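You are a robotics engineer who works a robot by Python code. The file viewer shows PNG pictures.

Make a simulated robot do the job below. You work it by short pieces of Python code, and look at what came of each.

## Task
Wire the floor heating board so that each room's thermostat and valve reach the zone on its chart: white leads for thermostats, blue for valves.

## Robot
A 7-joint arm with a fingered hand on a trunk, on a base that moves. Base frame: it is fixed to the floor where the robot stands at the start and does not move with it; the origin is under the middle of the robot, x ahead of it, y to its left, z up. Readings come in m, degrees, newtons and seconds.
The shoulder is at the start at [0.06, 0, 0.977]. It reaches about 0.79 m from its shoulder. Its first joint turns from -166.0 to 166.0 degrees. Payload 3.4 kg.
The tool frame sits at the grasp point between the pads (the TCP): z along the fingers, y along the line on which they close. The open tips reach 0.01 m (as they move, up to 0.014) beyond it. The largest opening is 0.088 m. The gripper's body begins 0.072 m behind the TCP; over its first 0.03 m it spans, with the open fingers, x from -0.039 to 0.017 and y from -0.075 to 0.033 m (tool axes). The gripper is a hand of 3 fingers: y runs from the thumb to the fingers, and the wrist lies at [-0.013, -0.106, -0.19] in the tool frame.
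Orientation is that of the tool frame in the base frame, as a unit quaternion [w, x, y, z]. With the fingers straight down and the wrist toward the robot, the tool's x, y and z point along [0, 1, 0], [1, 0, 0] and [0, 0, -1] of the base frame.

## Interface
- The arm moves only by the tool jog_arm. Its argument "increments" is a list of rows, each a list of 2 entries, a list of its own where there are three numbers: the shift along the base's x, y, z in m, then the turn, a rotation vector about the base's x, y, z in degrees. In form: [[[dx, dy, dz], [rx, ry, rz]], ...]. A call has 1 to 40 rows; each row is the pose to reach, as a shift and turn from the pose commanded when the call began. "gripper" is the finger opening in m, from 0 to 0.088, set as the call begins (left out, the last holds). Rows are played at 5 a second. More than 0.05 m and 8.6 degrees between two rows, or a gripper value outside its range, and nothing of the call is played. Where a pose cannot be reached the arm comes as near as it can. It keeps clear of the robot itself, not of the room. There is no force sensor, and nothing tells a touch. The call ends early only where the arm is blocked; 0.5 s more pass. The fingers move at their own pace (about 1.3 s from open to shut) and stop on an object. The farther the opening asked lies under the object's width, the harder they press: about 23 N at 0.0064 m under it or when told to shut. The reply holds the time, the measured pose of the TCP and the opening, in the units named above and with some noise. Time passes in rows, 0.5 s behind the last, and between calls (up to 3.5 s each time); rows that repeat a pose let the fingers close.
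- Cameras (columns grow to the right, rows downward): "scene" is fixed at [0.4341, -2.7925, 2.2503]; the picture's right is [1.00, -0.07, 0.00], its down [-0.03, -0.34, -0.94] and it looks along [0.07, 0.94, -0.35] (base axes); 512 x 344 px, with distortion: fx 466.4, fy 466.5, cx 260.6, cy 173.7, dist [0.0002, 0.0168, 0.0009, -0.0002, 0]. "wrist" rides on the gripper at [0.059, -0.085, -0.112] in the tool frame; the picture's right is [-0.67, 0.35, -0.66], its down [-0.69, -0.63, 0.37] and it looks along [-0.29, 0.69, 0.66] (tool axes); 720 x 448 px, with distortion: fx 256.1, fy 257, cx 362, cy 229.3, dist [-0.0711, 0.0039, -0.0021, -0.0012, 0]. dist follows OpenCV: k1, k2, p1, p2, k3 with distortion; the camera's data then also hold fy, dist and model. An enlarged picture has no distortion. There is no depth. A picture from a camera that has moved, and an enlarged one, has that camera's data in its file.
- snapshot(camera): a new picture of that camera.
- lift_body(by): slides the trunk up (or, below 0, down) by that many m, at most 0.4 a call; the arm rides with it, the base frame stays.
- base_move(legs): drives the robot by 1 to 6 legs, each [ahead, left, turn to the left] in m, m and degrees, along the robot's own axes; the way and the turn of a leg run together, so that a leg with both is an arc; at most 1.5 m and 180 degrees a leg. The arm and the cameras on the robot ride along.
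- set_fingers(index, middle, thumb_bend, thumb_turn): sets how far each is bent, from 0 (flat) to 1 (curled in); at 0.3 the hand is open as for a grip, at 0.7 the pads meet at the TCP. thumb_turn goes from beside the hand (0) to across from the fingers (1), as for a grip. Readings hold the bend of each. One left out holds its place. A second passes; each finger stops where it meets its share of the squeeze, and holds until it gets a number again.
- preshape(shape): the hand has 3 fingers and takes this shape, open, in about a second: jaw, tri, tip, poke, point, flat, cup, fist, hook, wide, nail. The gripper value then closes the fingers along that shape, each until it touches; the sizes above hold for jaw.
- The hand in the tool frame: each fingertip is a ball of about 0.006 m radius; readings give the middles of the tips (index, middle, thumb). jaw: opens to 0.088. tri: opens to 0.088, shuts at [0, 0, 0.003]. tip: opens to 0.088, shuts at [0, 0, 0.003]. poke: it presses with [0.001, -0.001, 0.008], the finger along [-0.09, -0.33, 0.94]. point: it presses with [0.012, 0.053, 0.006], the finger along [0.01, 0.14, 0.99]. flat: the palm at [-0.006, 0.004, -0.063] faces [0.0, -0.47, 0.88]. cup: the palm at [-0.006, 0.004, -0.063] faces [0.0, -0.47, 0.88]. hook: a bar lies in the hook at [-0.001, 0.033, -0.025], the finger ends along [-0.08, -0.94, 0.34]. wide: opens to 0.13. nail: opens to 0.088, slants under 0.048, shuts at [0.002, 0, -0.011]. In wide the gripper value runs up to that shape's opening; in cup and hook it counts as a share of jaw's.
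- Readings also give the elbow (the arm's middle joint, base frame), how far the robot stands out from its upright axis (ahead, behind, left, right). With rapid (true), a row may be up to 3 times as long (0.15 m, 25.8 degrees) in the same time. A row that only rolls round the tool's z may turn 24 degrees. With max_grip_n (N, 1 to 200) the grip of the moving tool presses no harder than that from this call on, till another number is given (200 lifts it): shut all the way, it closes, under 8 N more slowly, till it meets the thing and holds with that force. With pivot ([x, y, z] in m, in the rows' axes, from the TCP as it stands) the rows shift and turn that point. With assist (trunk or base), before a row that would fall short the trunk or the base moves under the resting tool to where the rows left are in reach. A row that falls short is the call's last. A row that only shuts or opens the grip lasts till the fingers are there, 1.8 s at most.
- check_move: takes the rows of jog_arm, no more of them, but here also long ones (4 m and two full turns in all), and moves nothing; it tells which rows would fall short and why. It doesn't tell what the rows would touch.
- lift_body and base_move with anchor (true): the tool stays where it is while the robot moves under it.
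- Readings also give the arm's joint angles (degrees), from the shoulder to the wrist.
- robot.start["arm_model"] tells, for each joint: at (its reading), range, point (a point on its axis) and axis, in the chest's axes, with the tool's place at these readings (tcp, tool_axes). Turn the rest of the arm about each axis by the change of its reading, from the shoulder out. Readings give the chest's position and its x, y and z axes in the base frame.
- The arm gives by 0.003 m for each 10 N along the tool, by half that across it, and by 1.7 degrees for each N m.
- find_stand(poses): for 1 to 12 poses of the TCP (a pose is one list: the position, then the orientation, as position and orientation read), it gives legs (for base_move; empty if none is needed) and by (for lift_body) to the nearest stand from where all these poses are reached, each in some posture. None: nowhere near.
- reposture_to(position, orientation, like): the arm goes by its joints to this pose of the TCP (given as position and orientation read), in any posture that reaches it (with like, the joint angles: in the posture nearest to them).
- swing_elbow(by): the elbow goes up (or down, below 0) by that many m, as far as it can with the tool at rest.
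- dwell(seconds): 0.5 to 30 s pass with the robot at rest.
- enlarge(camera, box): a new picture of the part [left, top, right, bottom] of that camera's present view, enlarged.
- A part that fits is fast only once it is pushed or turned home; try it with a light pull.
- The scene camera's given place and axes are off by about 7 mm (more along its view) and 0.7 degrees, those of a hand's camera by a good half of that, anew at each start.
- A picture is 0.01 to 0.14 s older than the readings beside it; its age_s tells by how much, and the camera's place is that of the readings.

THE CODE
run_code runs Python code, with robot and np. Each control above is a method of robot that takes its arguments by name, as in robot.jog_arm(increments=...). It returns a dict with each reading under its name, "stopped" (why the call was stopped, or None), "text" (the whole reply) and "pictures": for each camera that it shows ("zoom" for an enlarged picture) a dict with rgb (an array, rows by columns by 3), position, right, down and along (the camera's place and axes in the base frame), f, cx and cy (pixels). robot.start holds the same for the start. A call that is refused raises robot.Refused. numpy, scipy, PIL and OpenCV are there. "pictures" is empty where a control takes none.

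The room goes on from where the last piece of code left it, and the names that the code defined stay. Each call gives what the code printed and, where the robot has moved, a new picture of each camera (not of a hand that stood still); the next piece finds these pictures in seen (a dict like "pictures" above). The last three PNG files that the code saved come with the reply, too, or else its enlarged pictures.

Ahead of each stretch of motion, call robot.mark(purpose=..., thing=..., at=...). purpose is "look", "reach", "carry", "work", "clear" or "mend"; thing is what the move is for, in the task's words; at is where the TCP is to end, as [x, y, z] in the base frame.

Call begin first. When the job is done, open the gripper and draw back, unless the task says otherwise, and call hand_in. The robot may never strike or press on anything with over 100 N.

Request:
begin()

```text
The code runs in /workdir/runs/start0.
time_s: 0.0
position: [0.3557, -0.2642, 1.1558]
orientation: [0.0, 0.707, 0.707, 0.0]
finger_gap: 0.0878
shape: jaw
bend: [0.3, 0.3, 0.3, 0.97]
fingertips: [[0.0051, 0.049, 0.0023], [-0.0096, 0.0503, 0.0034], [0.0003, -0.0499, 0.0012]]
joint angles: [31.2, 2.4, -25.3, 73.5, 31.3, 82.7, -54.2]
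elbow: [0.0883, -0.0363, 1.2368]
trunk travel left (down, up): [-0.45, 0.14]
robot x, y, heading: [0.0024, 0.001, 0.1]
stands out: [0.421, 0.245, 0.24, 0.326]
chest position: [-0.0002, 0.0, 0.9768]
chest axes: [[1.0, 0.0, 0.0006], [0.0, 1.0, -0.0001], [-0.0006, 0.0001, 1.0]]
at 0 s; pictures: scene, wrist
```

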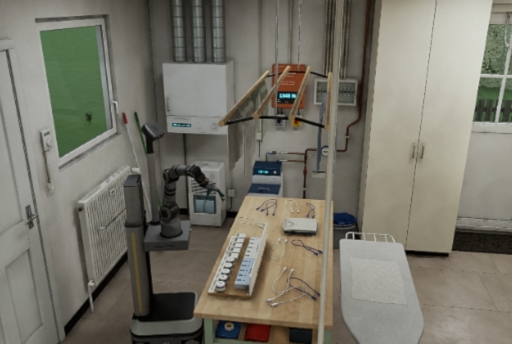

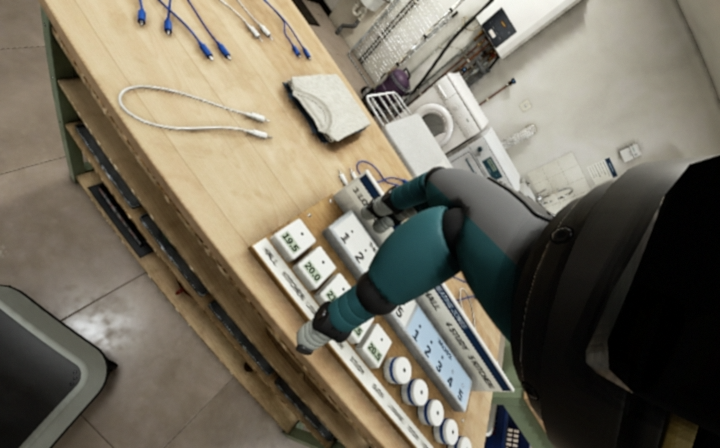

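```python
import json
print({k:(v if k not in('pictures',) else list(v.keys())) for k,v in robot.start.items()})
for c,p in robot.start['pictures'].items():
    print(c,{k:v for k,v in p.items() if k!='rgb'})
r=robot.enlarge(camera='scene',box=[190,185,350,335])
r=robot.enlarge(camera='scene',box=[200,215,285,305])
```

```text
{'stopped': None, 'text': 'time_s: 0.0\nposition: [0.3557, -0.2642, 1.1558]\norientation: [0.0, 0.707, 0.707, 0.0]\nfinger_gap: 0.0878\nshape: jaw\nbend: [0.3, 0.3, 0.3, 0.97]\nfingertips: [[0.0051, 0.049, 0.0023], [-0.0096, 0.0503, 0.0034], [0.0003, -0.0499, 0.0012]]\njoint angles: [31.2, 2.4, -25.3, 73.5, 31.3, 82.7, -54.2]\nelbow: [0.0883, -0.0363, 1.2368]\ntrunk travel left (down, up): [-0.45, 0.14]\nrobot x, y, heading: [0.0024, 0.001, 0.1]\nstands out: [0.421, 0.245, 0.24, 0.326]\nchest position: [-0.0002, 0.0, 0.9768]\nchest axes: [[1.0, 0.0, 0.0006], [0.0, 1.0, -0.0001], [-0.0006, 0.0001, 1.0]]', 'time_s': 0.0, 'position': [0.3557, -0.2642, 1.1558], 'orientation': [0.0, 0.707, 0.707, 0.0], 'finger_gap': 0.0878, 'shape': 'jaw', 'bend': [0.3, 0.3, 0.3, 0.97], 'fingertips': [[0.0051, 0.049, 0.0023], [-0.0096, 0.0503, 0.0034], [0.0003, -0.0499, 0.0012]], 'joint angles': [31.2, 2.4, -25.3, 73.5, 31.3, 82.7, -54.2], 'elbow': [0.0883, -0.0363, 1.2368], 'trunk travel left (down, up)': [-0.45, 0.14], 'robot x, y, heading': [0.0024, 0.001, 0.1], 'stands out': [0.421, 0.245, 0.24, 0.326], 'chest position': [-0.0002, 0.0, 0.9768], 'chest axes': [[1.0, 0.0, 0.0006], [0.0, 1.0, -0.0001], [-0.0006, 0.0001, 1.0]], 'pictures': ['scene', 'wrist'], 'arm_model': {'at': [31.17, 2.39, -25.28, 73.46, 31.32, 82.75, -54.21], 'range': [[-164.0, 164.0], [-84.0, 118.0], [-147.0, 147.0], [2.0, 147.0], [-164.0, 164.0], [-115.0, 115.0], [-172.0, 172.0]], 'point': [[0.0605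, -0.0001, -0.1532], [0.0606, -0.0001, 0.0003], [0.0634, -0.0018, 0.0784], [0.0889, -0.0343, 0.2592], [0.1383, -0.1069, 0.317], [0.2523, -0.2769, 0.3693], [0.2944, -0.2769, 0.3134]], 'axis': [[-0.0006, 0.0001, -1.0], [0.5176, 0.8556, -0.0002], [0.0363, -0.0217, 0.9991], [0.8331, 0.5528, -0.0182], [0.5394, -0.8048, 0.2479], [0.6481, 0.5847, 0.4879], [0.6014, 0.0001, -0.799]], 'slides': [False, False, False, False, False, False, False], 'tcp': [0.3581, -0.2642, 0.1795], 'tool_axes': [[0.0, 1.0, 0.0001], [1.0, 0.0, -0.0006], [-0.0006, 0.0001, -1.0]]}}
scene {'position': array([ 0.4341, -2.7925,  2.2503]), 'right': array([ 0.9972, -0.0746,  0.    ]), 'down': array([-0.0258, -0.3445, -0.9384]), 'along': array([ 0.07  ,  0.9358, -0.3454]), 'f': 466.4, 'cx': 260.6, 'cy': 173.7, 'fy': 466.5, 'dist': array([ 0.0002,  0.0168,  0.0009, -0.0002,  0.    ]), 'model': 'radial', 'age_s': 0.027}
wrist {'position': array([ 0.2712, -0.2055,  1.267 ]), 'right': array([ 0.3471, -0.6696,  0.6567]), 'down': array([-0.6284, -0.6859, -0.3672]), 'along': array([ 0.6962, -0.2851, -0.6588]), 'f': 256.1, 'cx': 362.0, 'cy': 229.3, 'fy': 257.0, 'dist': array([-0.0711,  0.0039, -0.0021, -0.0012,  0.    ]), 'model': 'radial', 'age_s': 0.025}
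at 0 s; pictures: 002_zoom.png, 003_zoom.png
```

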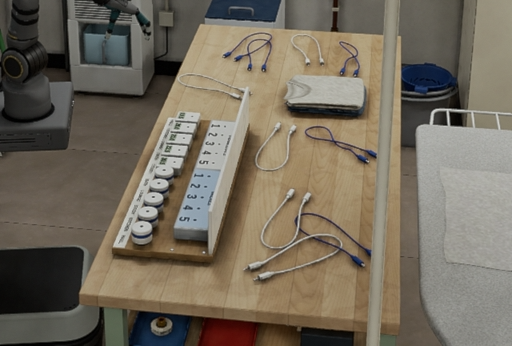

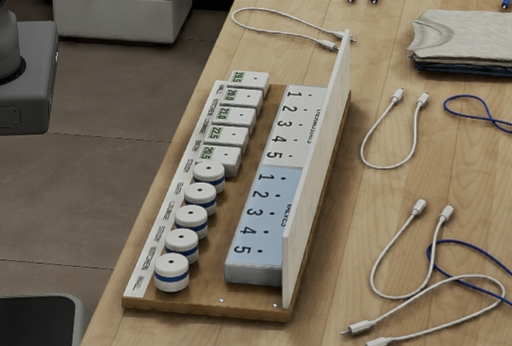

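```python
r=robot.enlarge(camera='wrist',box=[230,150,530,448])
r=robot.enlarge(camera='wrist',box=[100,0,380,180])
r=robot.enlarge(camera='wrist',box=[390,250,540,400])
```

```text
at 0 s; pictures: 004_zoom.png, 005_zoom.png, 006_zoom.png
```

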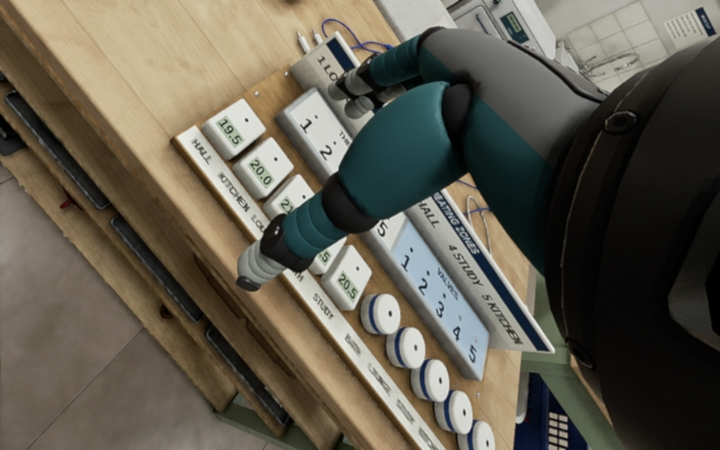

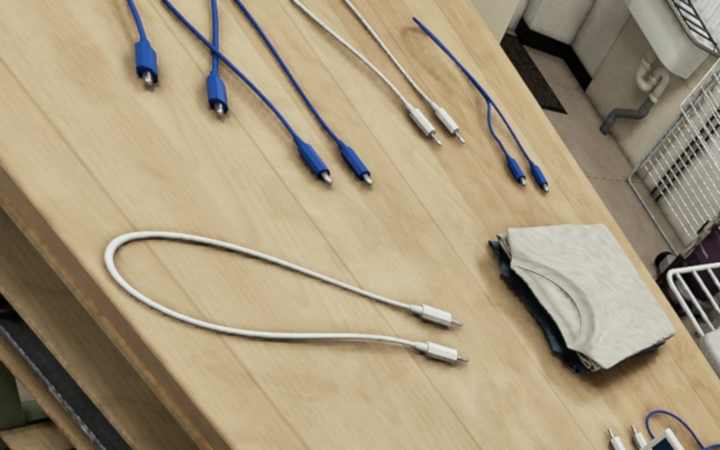

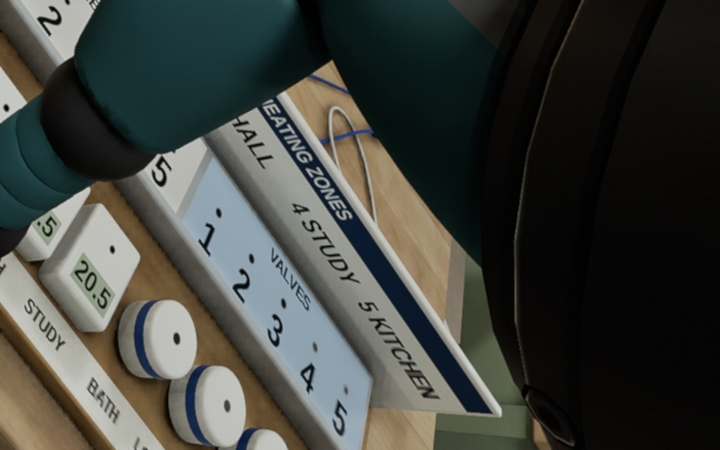

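```python
import numpy as np, cv2, os
from PIL import Image
from scipy.spatial.transform import Rotation as Rot
np.set_printoptions(precision=4,suppress=True,linewidth=150)
def camR(p): return np.stack([p['right'],p['down'],p['along']],1).astype(float)
def Kof(p): return np.array([[p['f'],0,p['cx']],[0,p.get('fy',p['f']),p['cy']],[0,0,1.]])
def dist(p): 
    d=p.get('dist',None)
    return np.zeros(5) if d is None else np.array(d,float)
def ray(p,uv):
    n=cv2.undistortPoints(np.array([[uv]],float),Kof(p),dist(p))[0,0]
    d=camR(p)@np.array([n[0],n[1],1]); return np.array(p['position'],float),d/np.linalg.norm(d)
def proj(p,X):
    X=np.atleast_2d(np.array(X,float)); Xc=(X-p['position'])@camR(p)
    uv,_=cv2.projectPoints(Xc.reshape(-1,1,3),np.zeros(3),np.zeros(3),Kof(p),dist(p)); return uv[:,0]
def onz(p,uv,z):
    o,d=ray(p,uv); return o+d*(z-o[2])/d[2]
def tri(obs):
    A=np.zeros((3,3));b=np.zeros(3);rs=[ray(p,uv) for p,uv in obs]
    for o,d in rs:
        M=np.eye(3)-np.outer(d,d);A+=M;b+=M@o
    X=np.linalg.solve(A,b); return X,[float(np.linalg.norm(np.cross(X-o,d))) for o,d in rs]
def zoom(cam,box):
    r=robot.enlarge(camera=cam,box=[int(b) for b in box]); return r['pictures']['zoom']
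def save(a,n): Image.fromarray(np.ascontiguousarray(a)).save(n)
z=zoom('scene',[200,250,285,307]); print({k:v for k,v in z.items() if k!='rgb'},z['rgb'].shape)
S0=robot.start['pictures']['scene'];W0=robot.start['pictures']['wrist']
tiles=[]
for y in (190,240,285):
    for x in (190,260):
        tiles.append(zoom('scene',[x,y,x+85,y+57]))
print([ (t['f'],t['cx'],t['cy'],t['rgb'].shape) for t in tiles])
big=np.vstack([np.hstack([tiles[2*i]['rgb'],tiles[2*i+1]['rgb']]) for i in range(3)])
save(big,'tiles.png')
```

```text
{'position': array([ 0.4341, -2.7925,  2.2503]), 'right': array([ 0.9972, -0.0746,  0.    ]), 'down': array([-0.0258, -0.3445, -0.9384]), 'along': array([ 0.07  ,  0.9358, -0.3454]), 'f': 2811.9, 'cx': 365.0, 'cy': -458.6, 'age_s': 0.027} (346, 512, 3)
[(2809.3, 425.3, -96.8, (346, 512, 3)), (2809.3, 3.3, -96.8, (346, 512, 3)), (2811.9, 425.2, -398.2, (346, 512, 3)), (2811.9, 3.3, -398.2, (346, 512, 3)), (2811.9, 425.2, -669.0, (346, 512, 3)), (2811.9, 3.3, -669.0, (346, 512, 3))]
at 0 s; pictures: tiles.png
```

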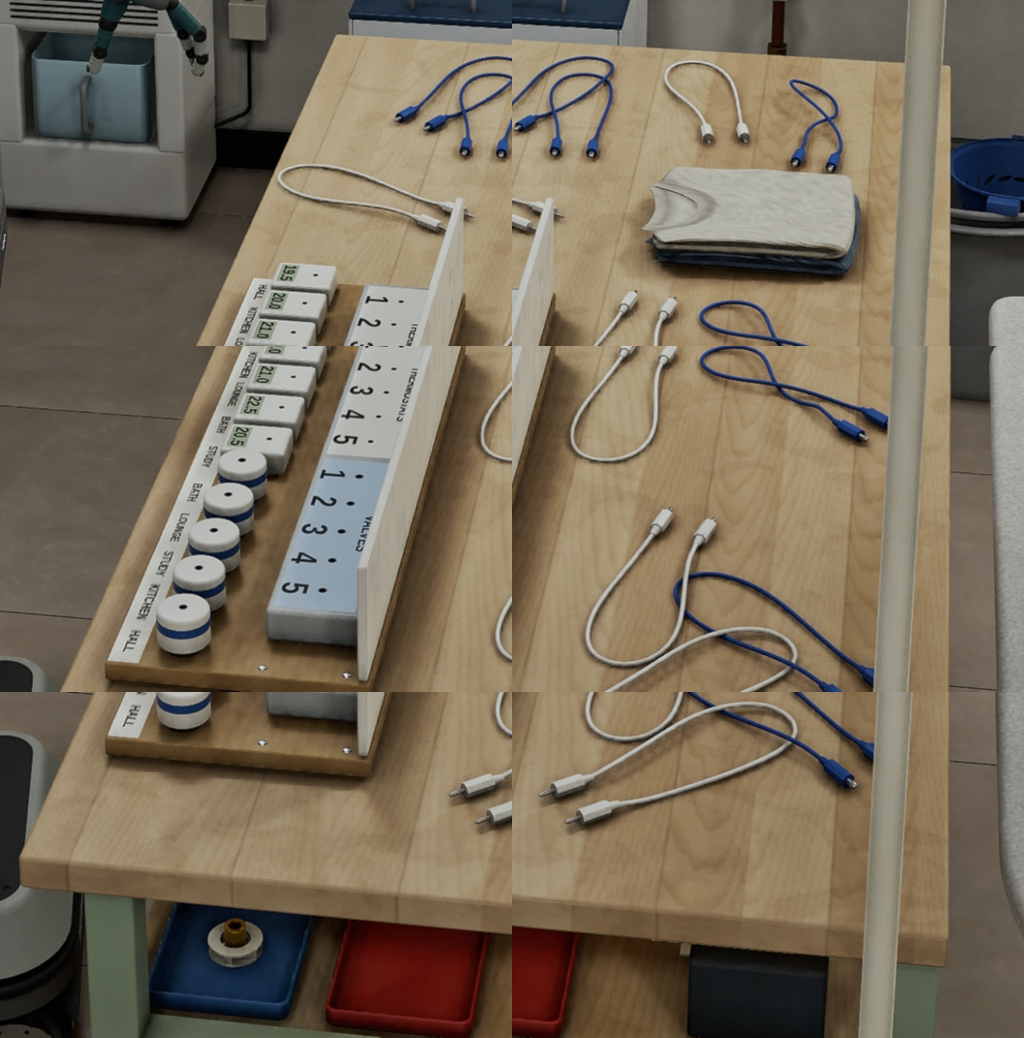

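```python
wz1=zoom('wrist',[180,70,300,145]); wz2=zoom('wrist',[260,200,380,275]); wz3=zoom('wrist',[380,330,500,405])
sz=zoom('scene',[120,40,380,240])
save(wz1['rgb'],'a.png');save(np.vstack([wz2['rgb'],wz3['rgb']]),'b.png');save(cv2.resize(sz['rgb'],None,fx=2,fy=2,interpolation=cv2.INTER_CUBIC),'c.png')
```

```text
at 0 s; pictures: a.png, b.png, c.png
```

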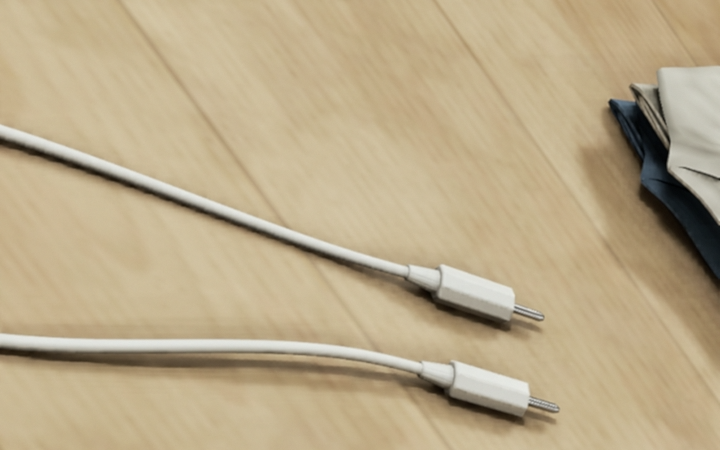

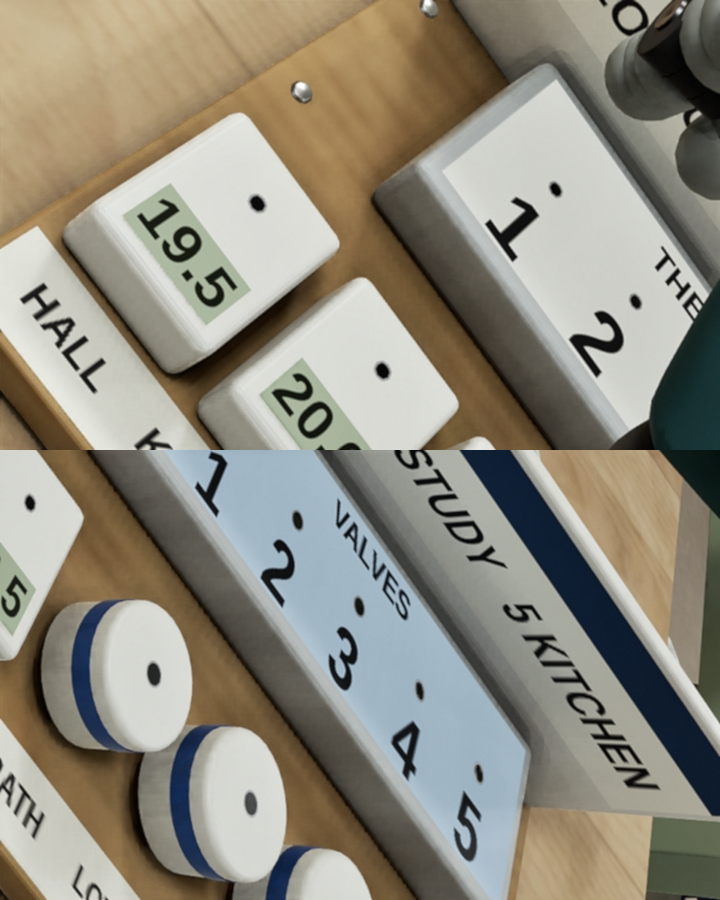

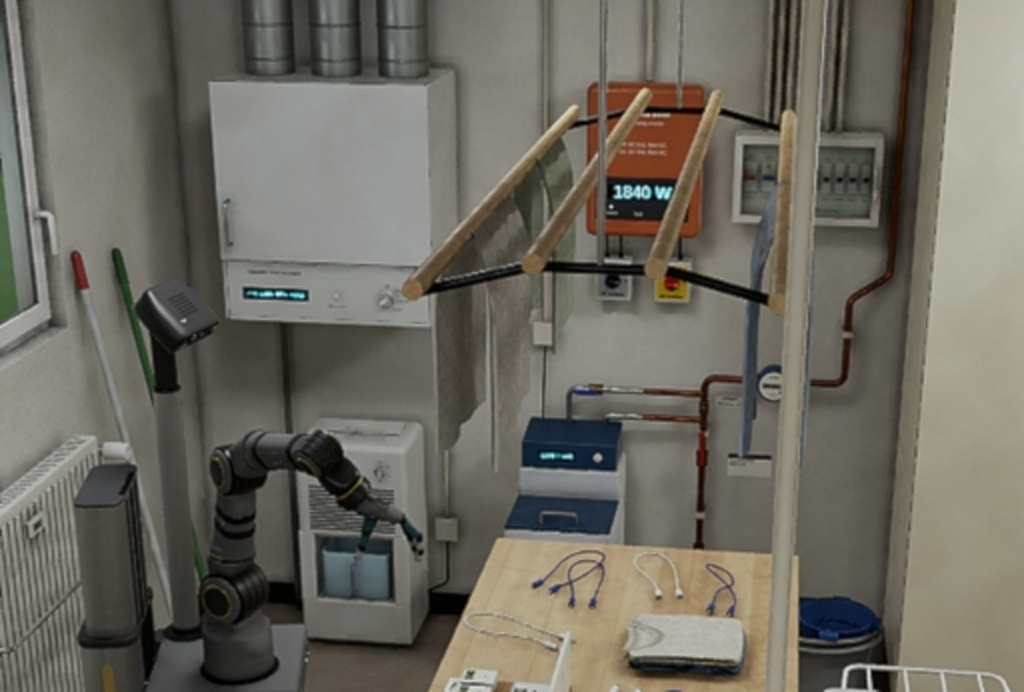

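```python
def blob(p,uv,r=9,dark=True):
    g=p['rgb'].astype(float).mean(2);x,y=int(round(uv[0])),int(round(uv[1]))
    for it in range(2):
        x0,y0=max(x-r,0),max(y-r,0)
        w=g[y0:y+r+1,x0:x+r+1]
        bg=np.percentile(w,75);mn=w.min()
        m=np.clip((bg-w)/(bg-mn+1e-6)-0.3,0,None)
        n,lab=cv2.connectedComponents((m>0).astype(np.uint8))
        iy,ix=np.unravel_index(w.argmin(),w.shape);m=m*(lab==lab[iy,ix])
        yy,xx=np.mgrid[:w.shape[0],:w.shape[1]]
        c=np.array([(m*xx).sum()/m.sum()+x0,(m*yy).sum()/m.sum()+y0]);x,y=int(round(c[0])),int(round(c[1]))
    return c
pairs={'T1':((tiles[0],(315,274)),(wz2,(257,203))),
'T2':((tiles[0],(306,302)),(wz2,(382,370))),
'ZT1':((tiles[0],(401,301)),(wz2,(556,189))),
'ZT2':((tiles[0],(394,326)),(wz2,(636,301))),
'T5':((tiles[2],(271,442-346)),(wz3,(30,502-450))),
'V1':((tiles[2],(241,460-346)),(wz3,(154,673-450))),
'V2':((tiles[2],(228,494-346)),(wz3,(251,803-450))),
'ZV2':((tiles[2],(350,504-346)),(wz3,(298,520-450))),
'ZV3':((tiles[2],(341,531-346)),(wz3,(359,606-450))),
'ZV4':((tiles[2],(332,560-346)),(wz3,(420,690-450))),
'ZV5':((tiles[2],(323,590-346)),(wz3,(479,773-450)))}
for k,o in pairs.items():
    o2=[(p,blob(p,uv,6 if p['f']>2000 else 12)) for p,uv in o]
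    print(k,*tri(o2))
print('plug',tri([(tiles[0],(443,229)),(wz1,(528,401))]))
print('plug',tri([(tiles[0],(473,217)),(wz1,(544,317))]))
print('screw',tri([(tiles[0],(339,289)),(wz2,(302,91))]))
```

```text
T1 [ 0.5161 -0.2651  0.9256] [0.005364472929240178, 0.00536447292924009]
T2 [ 0.5037 -0.3214  0.9245] [0.00567505398013302, 0.005675053980133272]
ZT1 [ 0.5968 -0.3361  0.9302] [0.004701342669585425, 0.004701342669585723]
ZT2 [ 0.5871 -0.3802  0.9294] [0.004933321040961588, 0.004933321040961604]
T5 [ 0.4661 -0.4915  0.9218] [0.006305245412859614, 0.006305245412859693]
V1 [ 0.4407 -0.5508  0.935 ] [0.006562075510021159, 0.0065620755100211136]
V2 [ 0.428  -0.6081  0.9343] [0.006740974155380887, 0.006740974155380899]
ZV2 [ 0.5348 -0.6174  0.9264] [0.0057701148892601315, 0.005770114889260199]
ZV3 [ 0.5249 -0.6621  0.9259] [0.005901481595637488, 0.005901481595637398]
ZV4 [ 0.5151 -0.7069  0.9254] [0.006078785406687379, 0.006078785406687215]
ZV5 [ 0.5051 -0.7519  0.925 ] [0.006172056492636539, 0.006172056492636501]
plug (array([ 0.6568, -0.0997,  0.8876]), [0.003814125282929332, 0.0038141252829295112])
plug (array([ 0.6907, -0.0791,  0.8906]), [0.003903474296693329, 0.003903474296693538])
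screw (array([ 0.5492, -0.2593,  0.915 ]), [0.017916588151423083, 0.017916588151423024])
at 0 s; pictures: none, as the robot has not moved
```

```python
def ortho(pics,x0,x1,y0,y1,z,res=0.001,grid=0.1,mode='first'):
    # picture: up = +x (away from the robot), right = -y
    xs=np.arange(x1,x0,-res);ys=np.arange(y1,y0,-res)
    X,Y=np.meshgrid(xs,ys,indexing='ij');P=np.stack([X,Y,np.full_like(X,z)],-1).reshape(-1,3)
    out=np.zeros(X.shape+(3,),np.uint8);done=np.zeros(X.shape,bool)
    for p in pics:
        Xc=(P-p['position'])@camR(p);a=Xc[:,0]/Xc[:,2];b=Xc[:,1]/Xc[:,2]
        k=dist(p);r2=a*a+b*b;rad=1+k[0]*r2+k[1]*r2*r2+k[4]*r2**3
        u=p['f']*(a*rad+2*k[2]*a*b+k[3]*(r2+2*a*a))+p['cx'];v=p.get('fy',p['f'])*(b*rad+k[2]*(r2+2*b*b)+2*k[3]*a*b)+p['cy']
        h,w=p['rgb'].shape[:2]
        ok=((Xc[:,2]>0.01)&(r2<5)&(u>=0)&(u<w-1)&(v>=0)&(v<h-1)).reshape(X.shape)&~done
        im=cv2.remap(p['rgb'],u.reshape(X.shape).astype(np.float32),v.reshape(X.shape).astype(np.float32),cv2.INTER_CUBIC)
        out[ok]=im[ok];done|=ok
    if grid:
        for gx in np.arange(np.ceil(x0/grid)*grid,x1,grid):
            r=int(round((x1-gx)/res));cv2.line(out,(0,r),(8,r),(255,0,0),1);cv2.putText(out,'%.2f'%gx,(10,r+4),0,0.4,(255,0,0),1)
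            for gy in np.arange(np.ceil(y0/grid)*grid,y1,grid):
                c=int(round((y1-gy)/res));cv2.drawMarker(out,(c,r),(255,0,0),cv2.MARKER_CROSS,5,1)
        for gy in np.arange(np.ceil(y0/grid)*grid,y1,grid):
            c=int(round((y1-gy)/res));cv2.putText(out,'%.2f'%gy,(c-18,12),0,0.4,(255,0,0),1)
    return out
save(ortho(tiles,0.25,1.2,-1.05,0.65,0.885,0.001),'top.png')
```

```text
at 0 s; pictures: top.png
```

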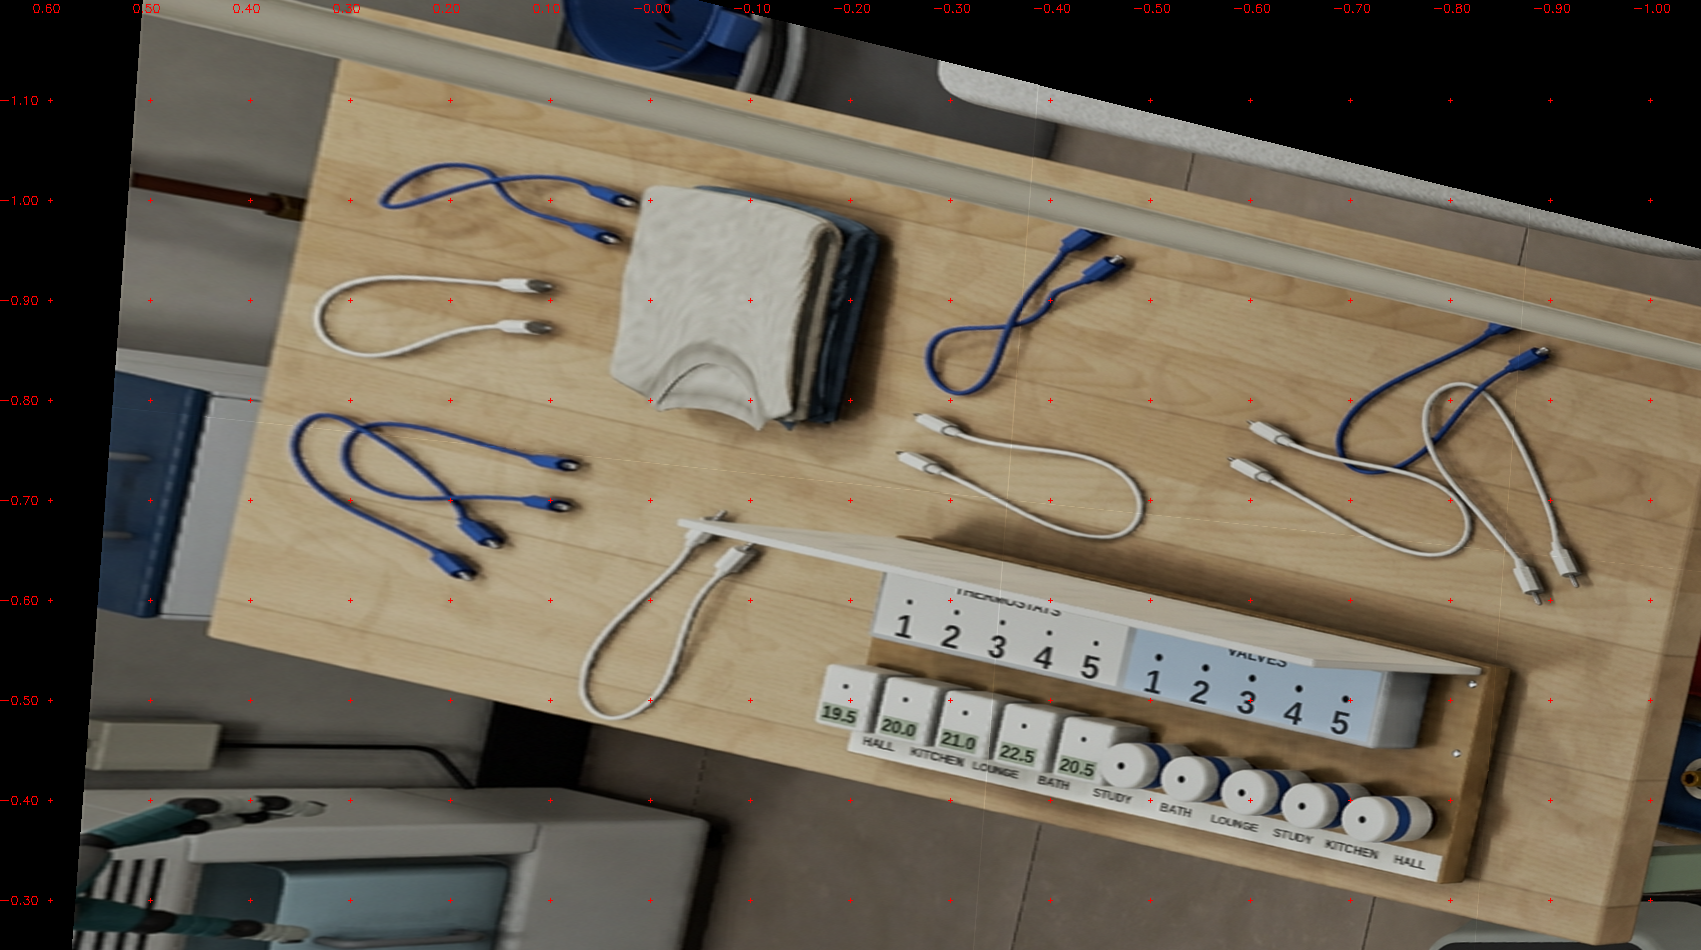

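```python
h1=zoom('scene',[155,155,240,212]); h2=zoom('wrist',[280,170,460,365]); h3=zoom('scene',[110,230,280,344])
save(cv2.resize(h1['rgb'],None,fx=2.5,fy=2.5,interpolation=cv2.INTER_CUBIC),'a.png')
h4=zoom('wrist',[350,175,440,245]);h5=zoom('wrist',[285,295,375,365])
print(h4['rgb'].shape,h4['f'])
save(np.vstack([h4['rgb'],h5['rgb']]),'b.png')
save(cv2.resize(h3['rgb'],None,fx=2,fy=2,interpolation=cv2.INTER_CUBIC),'c.png')
```

```text
(450, 720, 3) 1637.5
at 0 s; pictures: a.png, b.png, c.png
```

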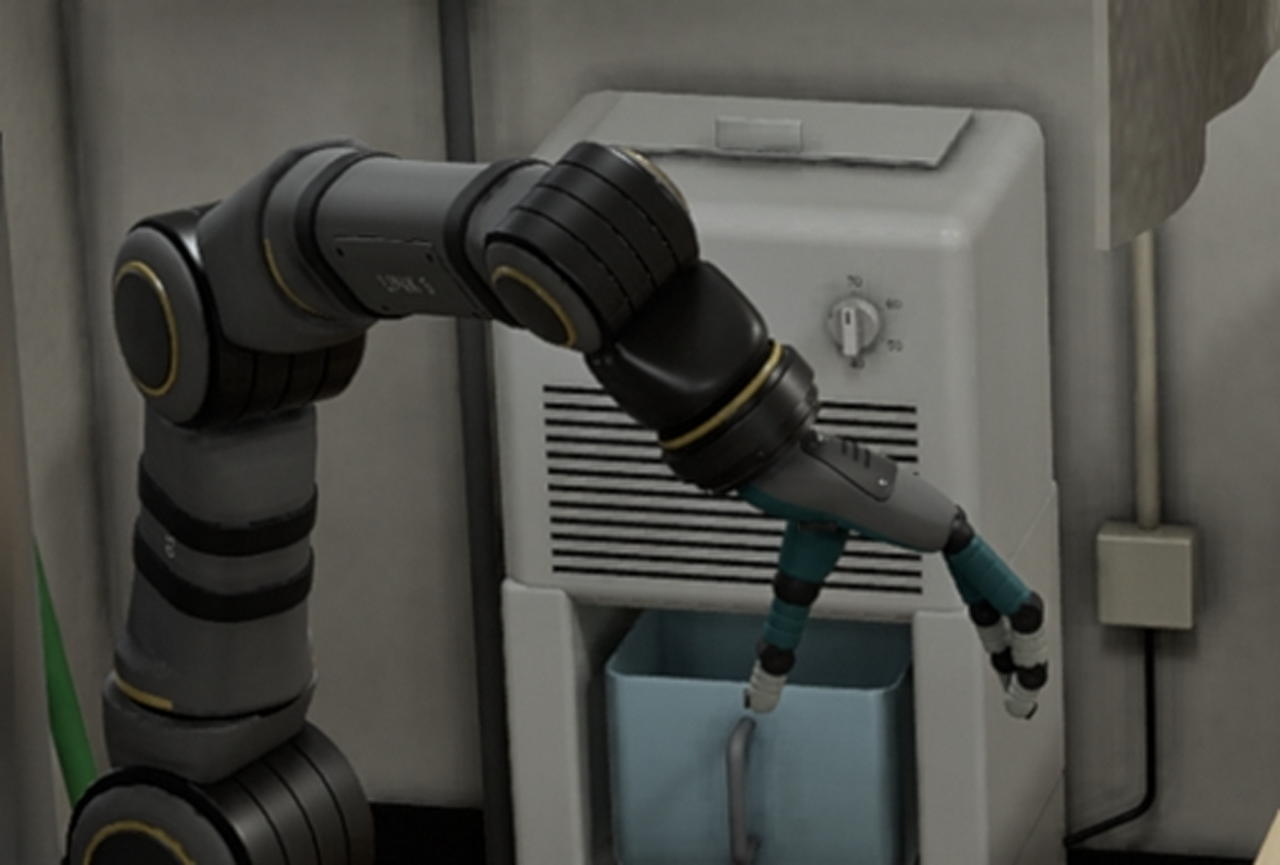

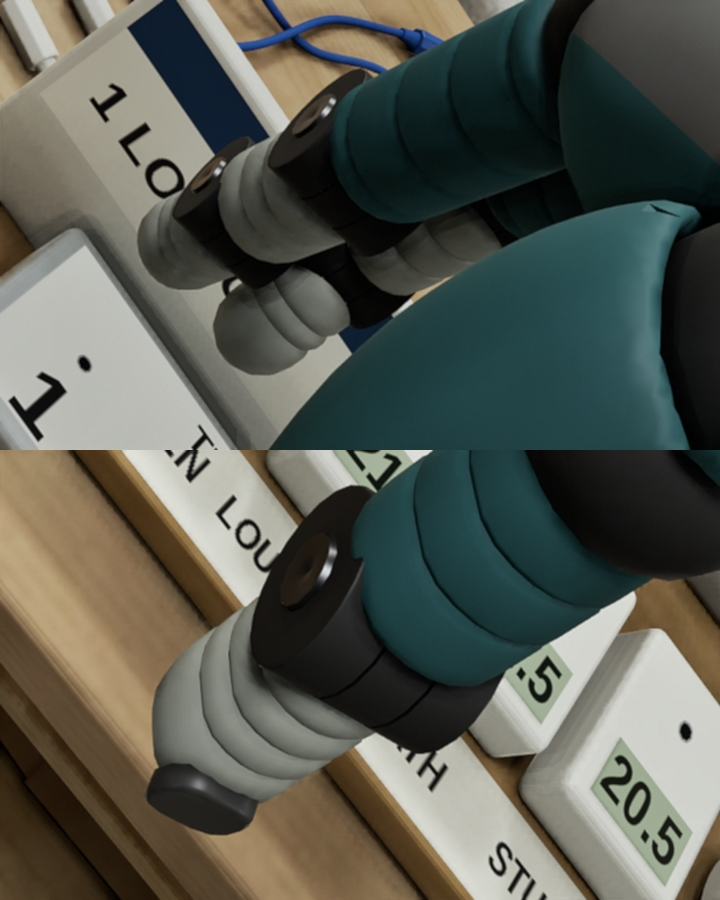

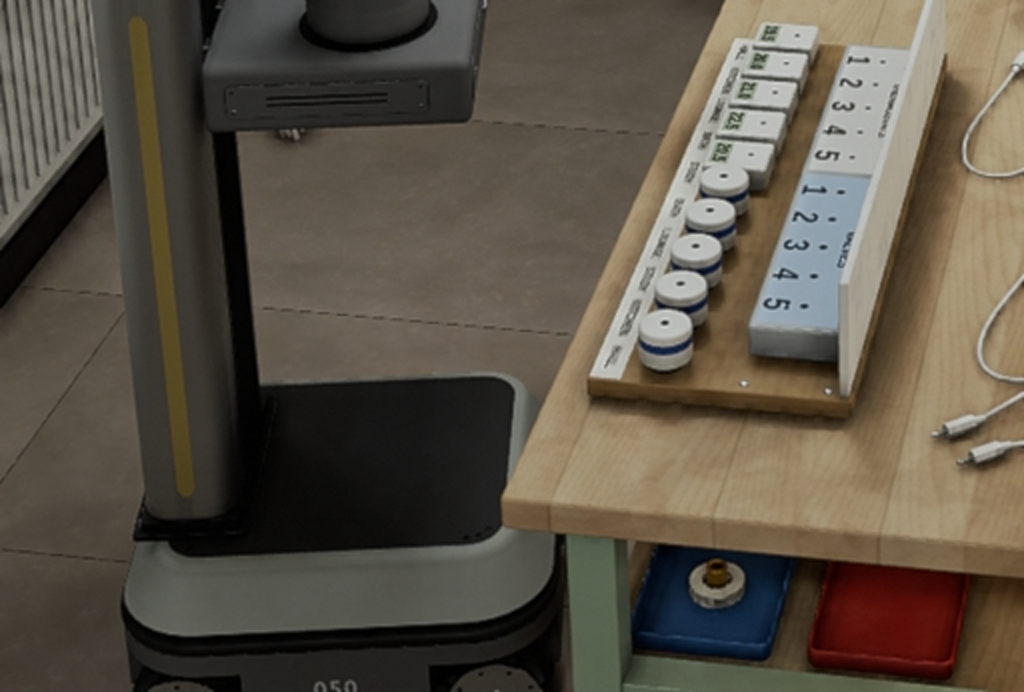

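```python
for nm,pts in (('p1',[(408,272),(439,279),(513,306),(544,317)]),('p2',[(421,368),(452,378),(528,401),(559,409)])):
    P=np.array([onz(wz1,uv,0.888) for uv in pts]);print(nm,P,np.linalg.norm(np.diff(P,axis=0),axis=1), 'depth',(P[1]-wz1['position'])@wz1['along'])
AM=robot.start['arm_model']
at=np.radians(AM['at']);PT=np.array(AM['point']);AX=np.array(AM['axis']);AX/=np.linalg.norm(AX,axis=1)[:,None]
TCP0=np.array(AM['tcp']);R0=np.array(AM['tool_axes']).T;LIM=np.radians(AM['range'])
def rodr(a,t):
    K=np.array([[0,-a[2],a[1]],[a[2],0,-a[0]],[-a[1],a[0],0]]);return np.eye(3)+np.sin(t)*K+(1-np.cos(t))*K@K
def fk(q,full=False):
    R=np.eye(3);t=np.zeros(3);ps=[];axs=[]
    for i in range(7):
        ps.append(R@PT[i]+t);axs.append(R@AX[i])
        Ri=rodr(AX[i],q[i]-at[i]);t=R@(PT[i]-Ri@PT[i])+t;R=R@Ri
    p=R@TCP0+t
    if full:return p,R@R0,np.array(ps),np.array(axs)
    return p,R@R0
print(fk(np.zeros(7),True))
# rack
for uv in [(413,290),(533,263),(655,270),(778,305),(574,110),(645,95),(716,95),(789,115),(496,470),(447,455),(745,455)]:
    o,d=ray(sz,(uv[0]/2,uv[1]/2));print(uv,[ (o+d*(y-o[1])/d[1]).round(2) for y in (-1.0,-0.5,0,0.4)])
```

```text
p1 [[ 0.664  -0.0422  0.888 ]
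 [ 0.6728 -0.0485  0.888 ]
 [ 0.691  -0.0676  0.888 ]
 [ 0.6992 -0.076   0.888 ]] [0.0108 0.0264 0.0117] depth 0.48450166187472915
p2 [[ 0.6356 -0.0714  0.888 ]
 [ 0.6427 -0.0789  0.888 ]
 [ 0.6615 -0.0978  0.888 ]
 [ 0.6702 -0.1056  0.888 ]] [0.0103 0.0267 0.0116] depth 0.4722461609680085
(array([0.0908, 0.0124, 0.7867]), array([[ 0.0002, -0.7983,  0.6023],
       [ 1.    ,  0.    , -0.0003],
       [ 0.0002,  0.6023,  0.7983]]), array([[ 0.0605, -0.0001, -0.1532],
       [ 0.0606, -0.0001,  0.0003],
       [ 0.0606, -0.0001,  0.0785],
       [ 0.095 , -0.0002,  0.2607],
       [ 0.0608, -0.0002,  0.3601],
       [ 0.061 , -0.0003,  0.5714],
       [ 0.061 , -0.0003,  0.6414]]), array([[-0.0006,  0.0001, -1.    ],
       [ 0.    ,  1.    ,  0.0001],
       [ 0.0006, -0.0001,  1.    ],
       [ 0.0001,  1.    ,  0.0002],
       [ 0.0006, -0.0002,  1.    ],
       [ 0.0001,  1.    ,  0.0002],
       [ 0.0006, -0.0002,  1.    ]]))
(413, 290) [array([ 0.41, -1.  ,  1.8 ]), array([ 0.41, -0.5 ,  1.68]), array([0.4 , 0.  , 1.55]), array([0.4 , 0.4 , 1.45])]
(533, 263) [array([ 0.55, -1.  ,  1.83]), array([ 0.58, -0.5 ,  1.71]), array([0.62, 0.  , 1.6 ]), array([0.64, 0.4 , 1.5 ])]
(655, 270) [array([ 0.69, -1.  ,  1.82]), array([ 0.76, -0.5 ,  1.7 ]), array([0.83, 0.  , 1.58]), array([0.89, 0.4 , 1.48])]
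(778, 305) [array([ 0.84, -1.  ,  1.78]), array([ 0.95, -0.5 ,  1.64]), array([1.06, 0.  , 1.51]), array([1.15, 0.4 , 1.4 ])]
(574, 110) [array([ 0.6, -1. ,  2. ]), array([ 0.64, -0.5 ,  1.93]), array([0.69, 0.  , 1.86]), array([0.72, 0.4 , 1.81])]
(645, 95) [array([ 0.67, -1.  ,  2.02]), array([ 0.74, -0.5 ,  1.95]), array([0.81, 0.  , 1.89]), array([0.86, 0.4 , 1.83])]
(716, 95) [array([ 0.75, -1.  ,  2.02]), array([ 0.84, -0.5 ,  1.95]), array([0.93, 0.  , 1.88]), array([1.  , 0.4 , 1.83])]
(789, 115) [array([ 0.84, -1.  ,  1.99]), array([ 0.95, -0.5 ,  1.92]), array([1.06, 0.  , 1.85]), array([1.15, 0.4 , 1.79])]
(496, 470) [array([ 0.51, -1.  ,  1.58]), array([ 0.53, -0.5 ,  1.39]), array([0.55, 0.  , 1.21]), array([0.56, 0.4 , 1.06])]
(447, 455) [array([ 0.45, -1.  ,  1.6 ]), array([ 0.45, -0.5 ,  1.42]), array([0.46, 0.  , 1.24]), array([0.46, 0.4 , 1.09])]
(745, 455) [array([ 0.8 , -1.  ,  1.59]), array([ 0.91, -0.5 ,  1.41]), array([1.01, 0.  , 1.22]), array([1.09, 0.4 , 1.08])]
at 0 s; pictures: none, as the robot has not moved
```

```python
fl=zoom('scene',[170,140,370,274])
save(cv2.resize(fl['rgb'],None,fx=2,fy=2,interpolation=cv2.INTER_CUBIC),'a.png')
ang=np.radians(-12.2);N=np.array([np.cos(ang),np.sin(ang),0]);S=np.array([-np.sin(ang),np.cos(ang),0]);UP=np.array([0,0,1.])
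RT=np.stack([N,S,UP],1)
def ns(p): return np.array(p)@RT
def xy(n,s,z): return RT@np.array([n,s,z])
for nm,uv in [('dehum front bottom L',(190,224)),('dehum R',(222,226)),('wall',(232,214)),('radiator wall',(100,290)),('door',(70,330)),('cab',(450,256)),('cabL',(362,250))]:
    print(nm,ns(onz(S0,uv,0)))
fl2=zoom('scene',[0,150,290,344]);save(cv2.resize(fl2['rgb'],None,fx=2,fy=2,interpolation=cv2.INTER_CUBIC),'b.png')
wz4=zoom('wrist',[0,0,400,448]);save(wz4['rgb'],'c.png');print(wz4['rgb'].shape)
```

```text
dehum front bottom L [-0.3669  1.7555  0.    ]
dehum R [-0.0142  1.7559  0.    ]
wall [0.0332 2.0665 0.    ]
radiator wall [-0.7663  0.4599  0.    ]
door [-0.7522 -0.0458  0.    ]
cab [2.2525 1.4391 0.    ]
cabL [1.4372 1.4386 0.    ]
(450, 720, 3)
at 0 s; pictures: a.png, b.png, c.png
```

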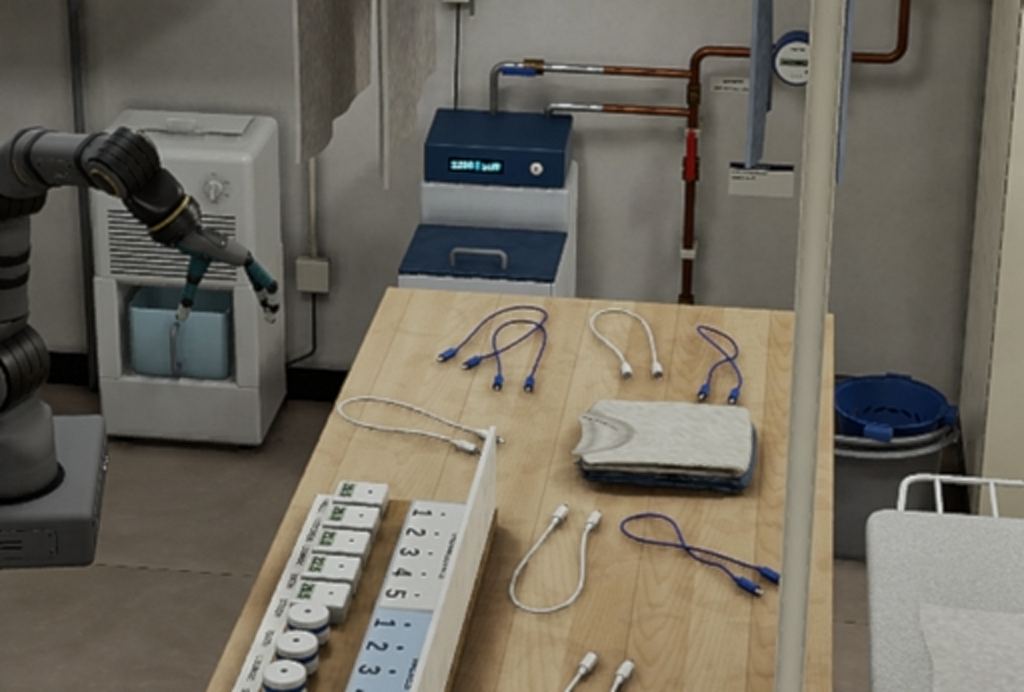

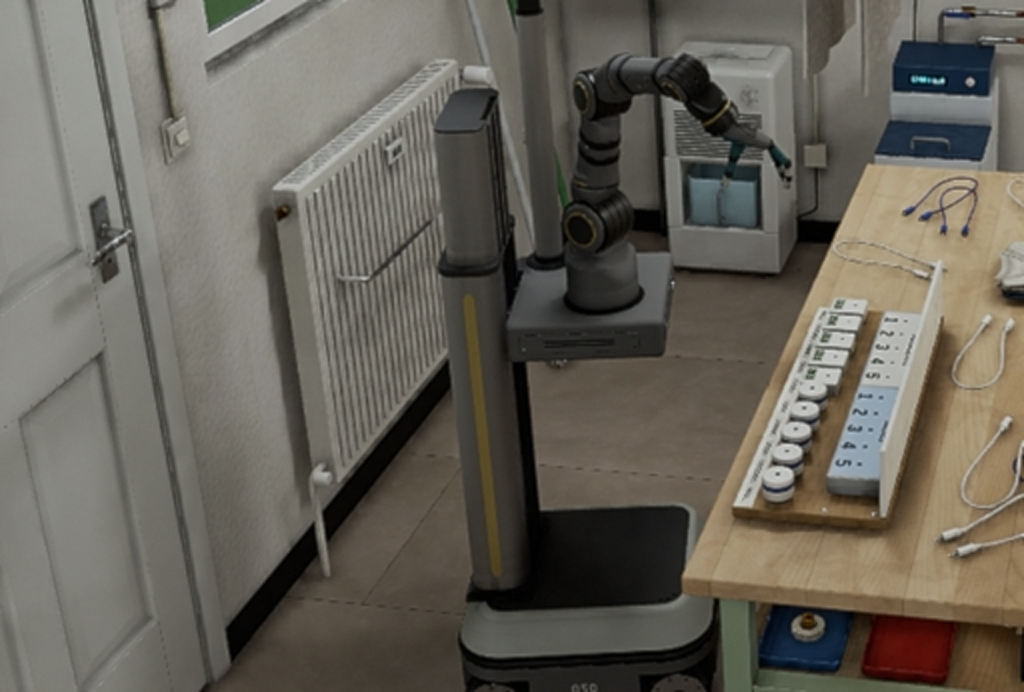

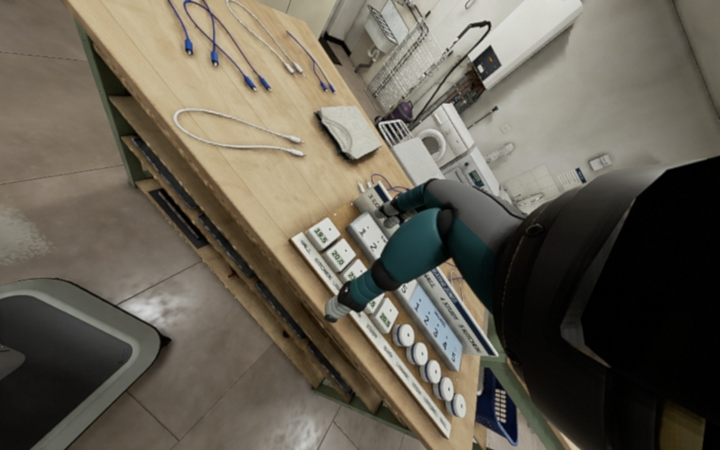

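```python
for i in range(3):
    r=robot.snapshot(camera='wrist');print({k:v for k,v in r.items() if k not in('pictures','text')},r['pictures']['wrist']['position'],r['pictures']['wrist']['along'])
def q2R(q): return Rot.from_quat([q[1],q[2],q[3],q[0]]).as_matrix()
def R2q(R): x,y,z,w=Rot.from_matrix(R).as_quat();return [float(w),float(x),float(y),float(z)]
def rv(R): return Rot.from_matrix(R).as_rotvec()
def unit(v): v=np.array(v,float);return v/np.linalg.norm(v)
def Rax(a,deg): return Rot.from_rotvec(unit(a)*np.radians(deg)).as_matrix()
def pickR(f,th,sg,roll=0):
    f=unit(f);c,s=np.cos(np.radians(th)),np.sin(np.radians(th))
    x=sg*(f*c+UP*s);z=f*s-UP*c;R=np.stack([x,np.cross(z,x),z],1)
    return Rax(f,-sg*roll)@R      # roll>0: thumb side down
def az(a): return -N*np.cos(np.radians(a))+S*np.sin(np.radians(a))   # 0 = toward the table's front, + = to the left
def insR(a,th,sg):
    h=az(a);c,s=np.cos(np.radians(th)),np.sin(np.radians(th))
    x=sg*(-UP*c+h*s);z=-UP*s-h*c;return np.stack([x,np.cross(z,x),z],1)
def ik(p,R,q0,w_elb=0.3,it=120):
    q=q0.copy()
    for i in range(it):
        pp,RR,ps,ax=fk(q,True);e=np.r_[p-pp,0.3*rv(R@RR.T)]
        J=np.vstack([np.cross(ax,pp-ps).T,0.3*ax.T]);Jp=J.T@np.linalg.inv(J@J.T+2e-4*np.eye(6))
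        g=np.zeros(7);g[:3]=np.cross(ax[:3],ps[3]-ps[:3])[:,2]*w_elb
        mid=LIM.mean(1);half=(LIM[:,1]-LIM[:,0])/2;g-=0.05*((q-mid)/half)**7
        dq=Jp@e+(np.eye(7)-Jp@J)@g*(i<it-15)
        q=np.clip(q+dq*min(1,0.25/(np.abs(dq).max()+1e-9)),LIM[:,0],LIM[:,1])
    pp,RR,ps,ax=fk(q,True);return q,np.linalg.norm(p-pp),np.degrees(np.linalg.norm(rv(R@RR.T))),ps
def test(stand,poses,q0=None,zc=1.117):
    n,s,hd=stand;Rc=Rax(UP,hd-12.2);pc=xy(n,s,zc);q=at.copy() if q0 is None else np.radians(q0)
    for nm,p,R in poses:
        q,e,er,ps=ik(Rc.T@(p-pc),Rc.T@R,q)
        print(nm,np.degrees(q).round(0),'err %.4f %.1f'%(e,er),'elbow',ns(Rc@ps[3]+pc).round(2),'wrist',ns(Rc@ps[5]+pc).round(2))
fW1=unit([0.70,-0.715,0]);pW1=np.array([0.652,-0.088,0.888])
Rp=pickR(fW1,28,1,8);Ri=insR(60,28,1);print(Rp,ns(Rp@[-0.013,-0.106,-0.19]))
Rs=q2R(robot.start['orientation'])
mid=Rot.from_rotvec(rv(Ri@Rp.T));print(np.degrees(mid.magnitude()),ns(mid.as_rotvec()))
for st in [(0.12,0.05,0),(0.15,0.0,0),(0.15,0.1,0)]:
    print(st);test(st,[('pick',pW1,Rp),('mid',xy(0.6,0,1.1),pickR(S,15,1)),('hang',xy(0.47,-0.3,1.15),Ri),('ins',xy(0.561,-0.322,0.945),Ri)])
```

```text
{'stopped': None, 'taken': ''} [ 0.2712 -0.2055  1.267 ] [ 0.6962 -0.2851 -0.6588]
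{'stopped': None, 'taken': ''} [ 0.2712 -0.2055  1.267 ] [ 0.6962 -0.2851 -0.6588]
{'stopped': None, 'taken': ''} [ 0.2712 -0.2055  1.267 ] [ 0.6962 -0.2851 -0.6588]
[[ 0.6644 -0.7076  0.2406]
 [-0.5852 -0.6928 -0.4214]
 [ 0.4649  0.1392 -0.8744]] [-0.0139  0.1618  0.1453]
155.72804824005664 [-1.245   1.5213  1.8769]
(0.12, 0.05, 0)
pick [131. -71. 133.  75.  -3.  69. 151.] err 0.0000 0.0 elbow [0.37 0.22 1.18] wrist [0.64 0.21 1.03]
mid [104.  19.  94. 114.   5.  33. -14.] err 0.0000 0.0 elbow [ 0.19 -0.04  1.36] wrist [ 0.49 -0.06  1.28]
hang [ 153.   48.  108.  128.  -20.   10. -101.] err 0.0000 0.0 elbow [ 0.03 -0.06  1.3 ] wrist [ 0.3  -0.21  1.25]
ins [ 72.  38.  20. 117. -46. -40. -62.] err 0.0000 0.0 elbow [ 0.25 -0.12  1.3 ] wrist [ 0.39 -0.24  1.05]
(0.15, 0.0, 0)
pick [123. -70. 132.  78.  -0.  72. 155.] err 0.0000 0.0 elbow [0.37 0.2  1.19] wrist [0.64 0.21 1.03]
mid [ -3.  -9. -14. 124.  31.  34. -28.] err 0.0000 0.0 elbow [ 0.2  -0.01  1.38] wrist [ 0.49 -0.06  1.28]
hang [  -7.  -48.  -58.  140.    5.   10. -120.] err 0.0000 0.0 elbow [ 0.04 -0.05  1.31] wrist [ 0.3  -0.21  1.25]
ins [ -84.  -40. -136.  131.  -37.  -38.  -84.] err 0.0000 0.0 elbow [ 0.21 -0.19  1.3 ] wrist [ 0.39 -0.24  1.05]
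(0.15, 0.1, 0)
pick [130. -65. 132.  90.  -6.  58. 151.] err 0.0000 0.0 elbow [0.39 0.27 1.21] wrist [0.64 0.21 1.03]
mid [  90.   -2.   60.  116. -135.  -46.  129.] err 0.0000 0.0 elbow [0.24 0.09 1.38] wrist [ 0.49 -0.06  1.28]
hang [ 92.   1.  18. 119. -94. -49.  -4.] err 0.0000 0.0 elbow [0.22 0.06 1.38] wrist [ 0.3  -0.21  1.25]
ins [ 67.  40.   6. 110. -58. -46. -47.] err 0.0000 0.0 elbow [ 0.29 -0.08  1.3 ] wrist [ 0.39 -0.24  1.05]
at 0 s; pictures: none, as the robot has not moved
```

```python
ST={};LOG=[]
def upd(r):
    global ST
    ST={k:v for k,v in r.items() if k not in('pictures','text')};ST['p']=np.array(r['position']);ST['R']=q2R(r['orientation'])
    LOG.append(ST);return r
upd(robot.start)
def show():
    b=ST['robot x, y, heading']
    print('t',ST['time_s'],'stop',ST['stopped'],'tcp ns',ns(ST['p']),'gap',ST['finger_gap'],'q',ST['joint angles'],'elbow',ns(ST['elbow']).round(2),'base',ns([b[0],b[1],0])[:2].round(3),round(b[2]+12.2,1))
    print('  tips',ST['fingertips'],'bend',ST['bend'],'out',ST['stands out'])
def leg(frm,to):
    # frm,to: (n,s,heading in table axes)
    d=np.array([to[0]-frm[0],to[1]-frm[1],0]);t=to[2]-frm[2];h=np.radians(t)/2
    v=Rax(UP,-(frm[2]+t/2))@d/(np.sinc(h/np.pi));return [float(v[0]),float(v[1]),float(t)]
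def basenow():
    b=ST['robot x, y, heading'];q=ns([b[0],b[1],0]);return (q[0],q[1],b[2]+12.2)
def drive(*tos,**kw):
    fr=basenow();legs=[]
    for t in tos: legs.append(leg(fr,t));fr=t
    r=upd(robot.base_move(legs=legs,**kw));show();return r
robot.mark(purpose='reach',thing='white lead',at=[0.652,-0.088,0.89])
r=drive((0.15,0.08,0));print(r['text'])
```

```text
t 1.7 stop None tcp ns [ 0.5062 -0.1858  1.1555] gap 0.0879 q [31.1, 2.4, -25.3, 73.5, 31.3, 82.7, -54.2] elbow [0.24 0.04 1.24] base [0.146 0.078] -0.1
  tips [[0.0051, 0.049, 0.0023], [-0.0096, 0.0503, 0.0034], [0.0003, -0.0499, 0.0012]] bend [0.3, 0.3, 0.3, 0.97] out [0.421, 0.276, 0.267, 0.325]
time_s: 1.7
position: [0.4555, -0.2886, 1.1555]
orientation: [0.0, 0.778, 0.628, 0.001]
finger_gap: 0.0879
shape: jaw
bend: [0.3, 0.3, 0.3, 0.97]
fingertips: [[0.0051, 0.049, 0.0023], [-0.0096, 0.0503, 0.0034], [0.0003, -0.0499, 0.0012]]
joint angles: [31.1, 2.4, -25.3, 73.5, 31.3, 82.7, -54.2]
elbow: [0.2413, -0.0081, 1.2371]
trunk travel left (down, up): [-0.45, 0.14]
robot x, y, heading: [0.1588, 0.0458, -12.3]
stands out: [0.421, 0.276, 0.267, 0.325]
chest position: [0.1615, 0.0446, 0.9768]
chest axes: [[0.9775, -0.2111, 0.0005], [0.2111, 0.9775, -0.0002], [-0.0004, 0.0003, 1.0]]
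at 2 s; pictures: scene, wrist
```

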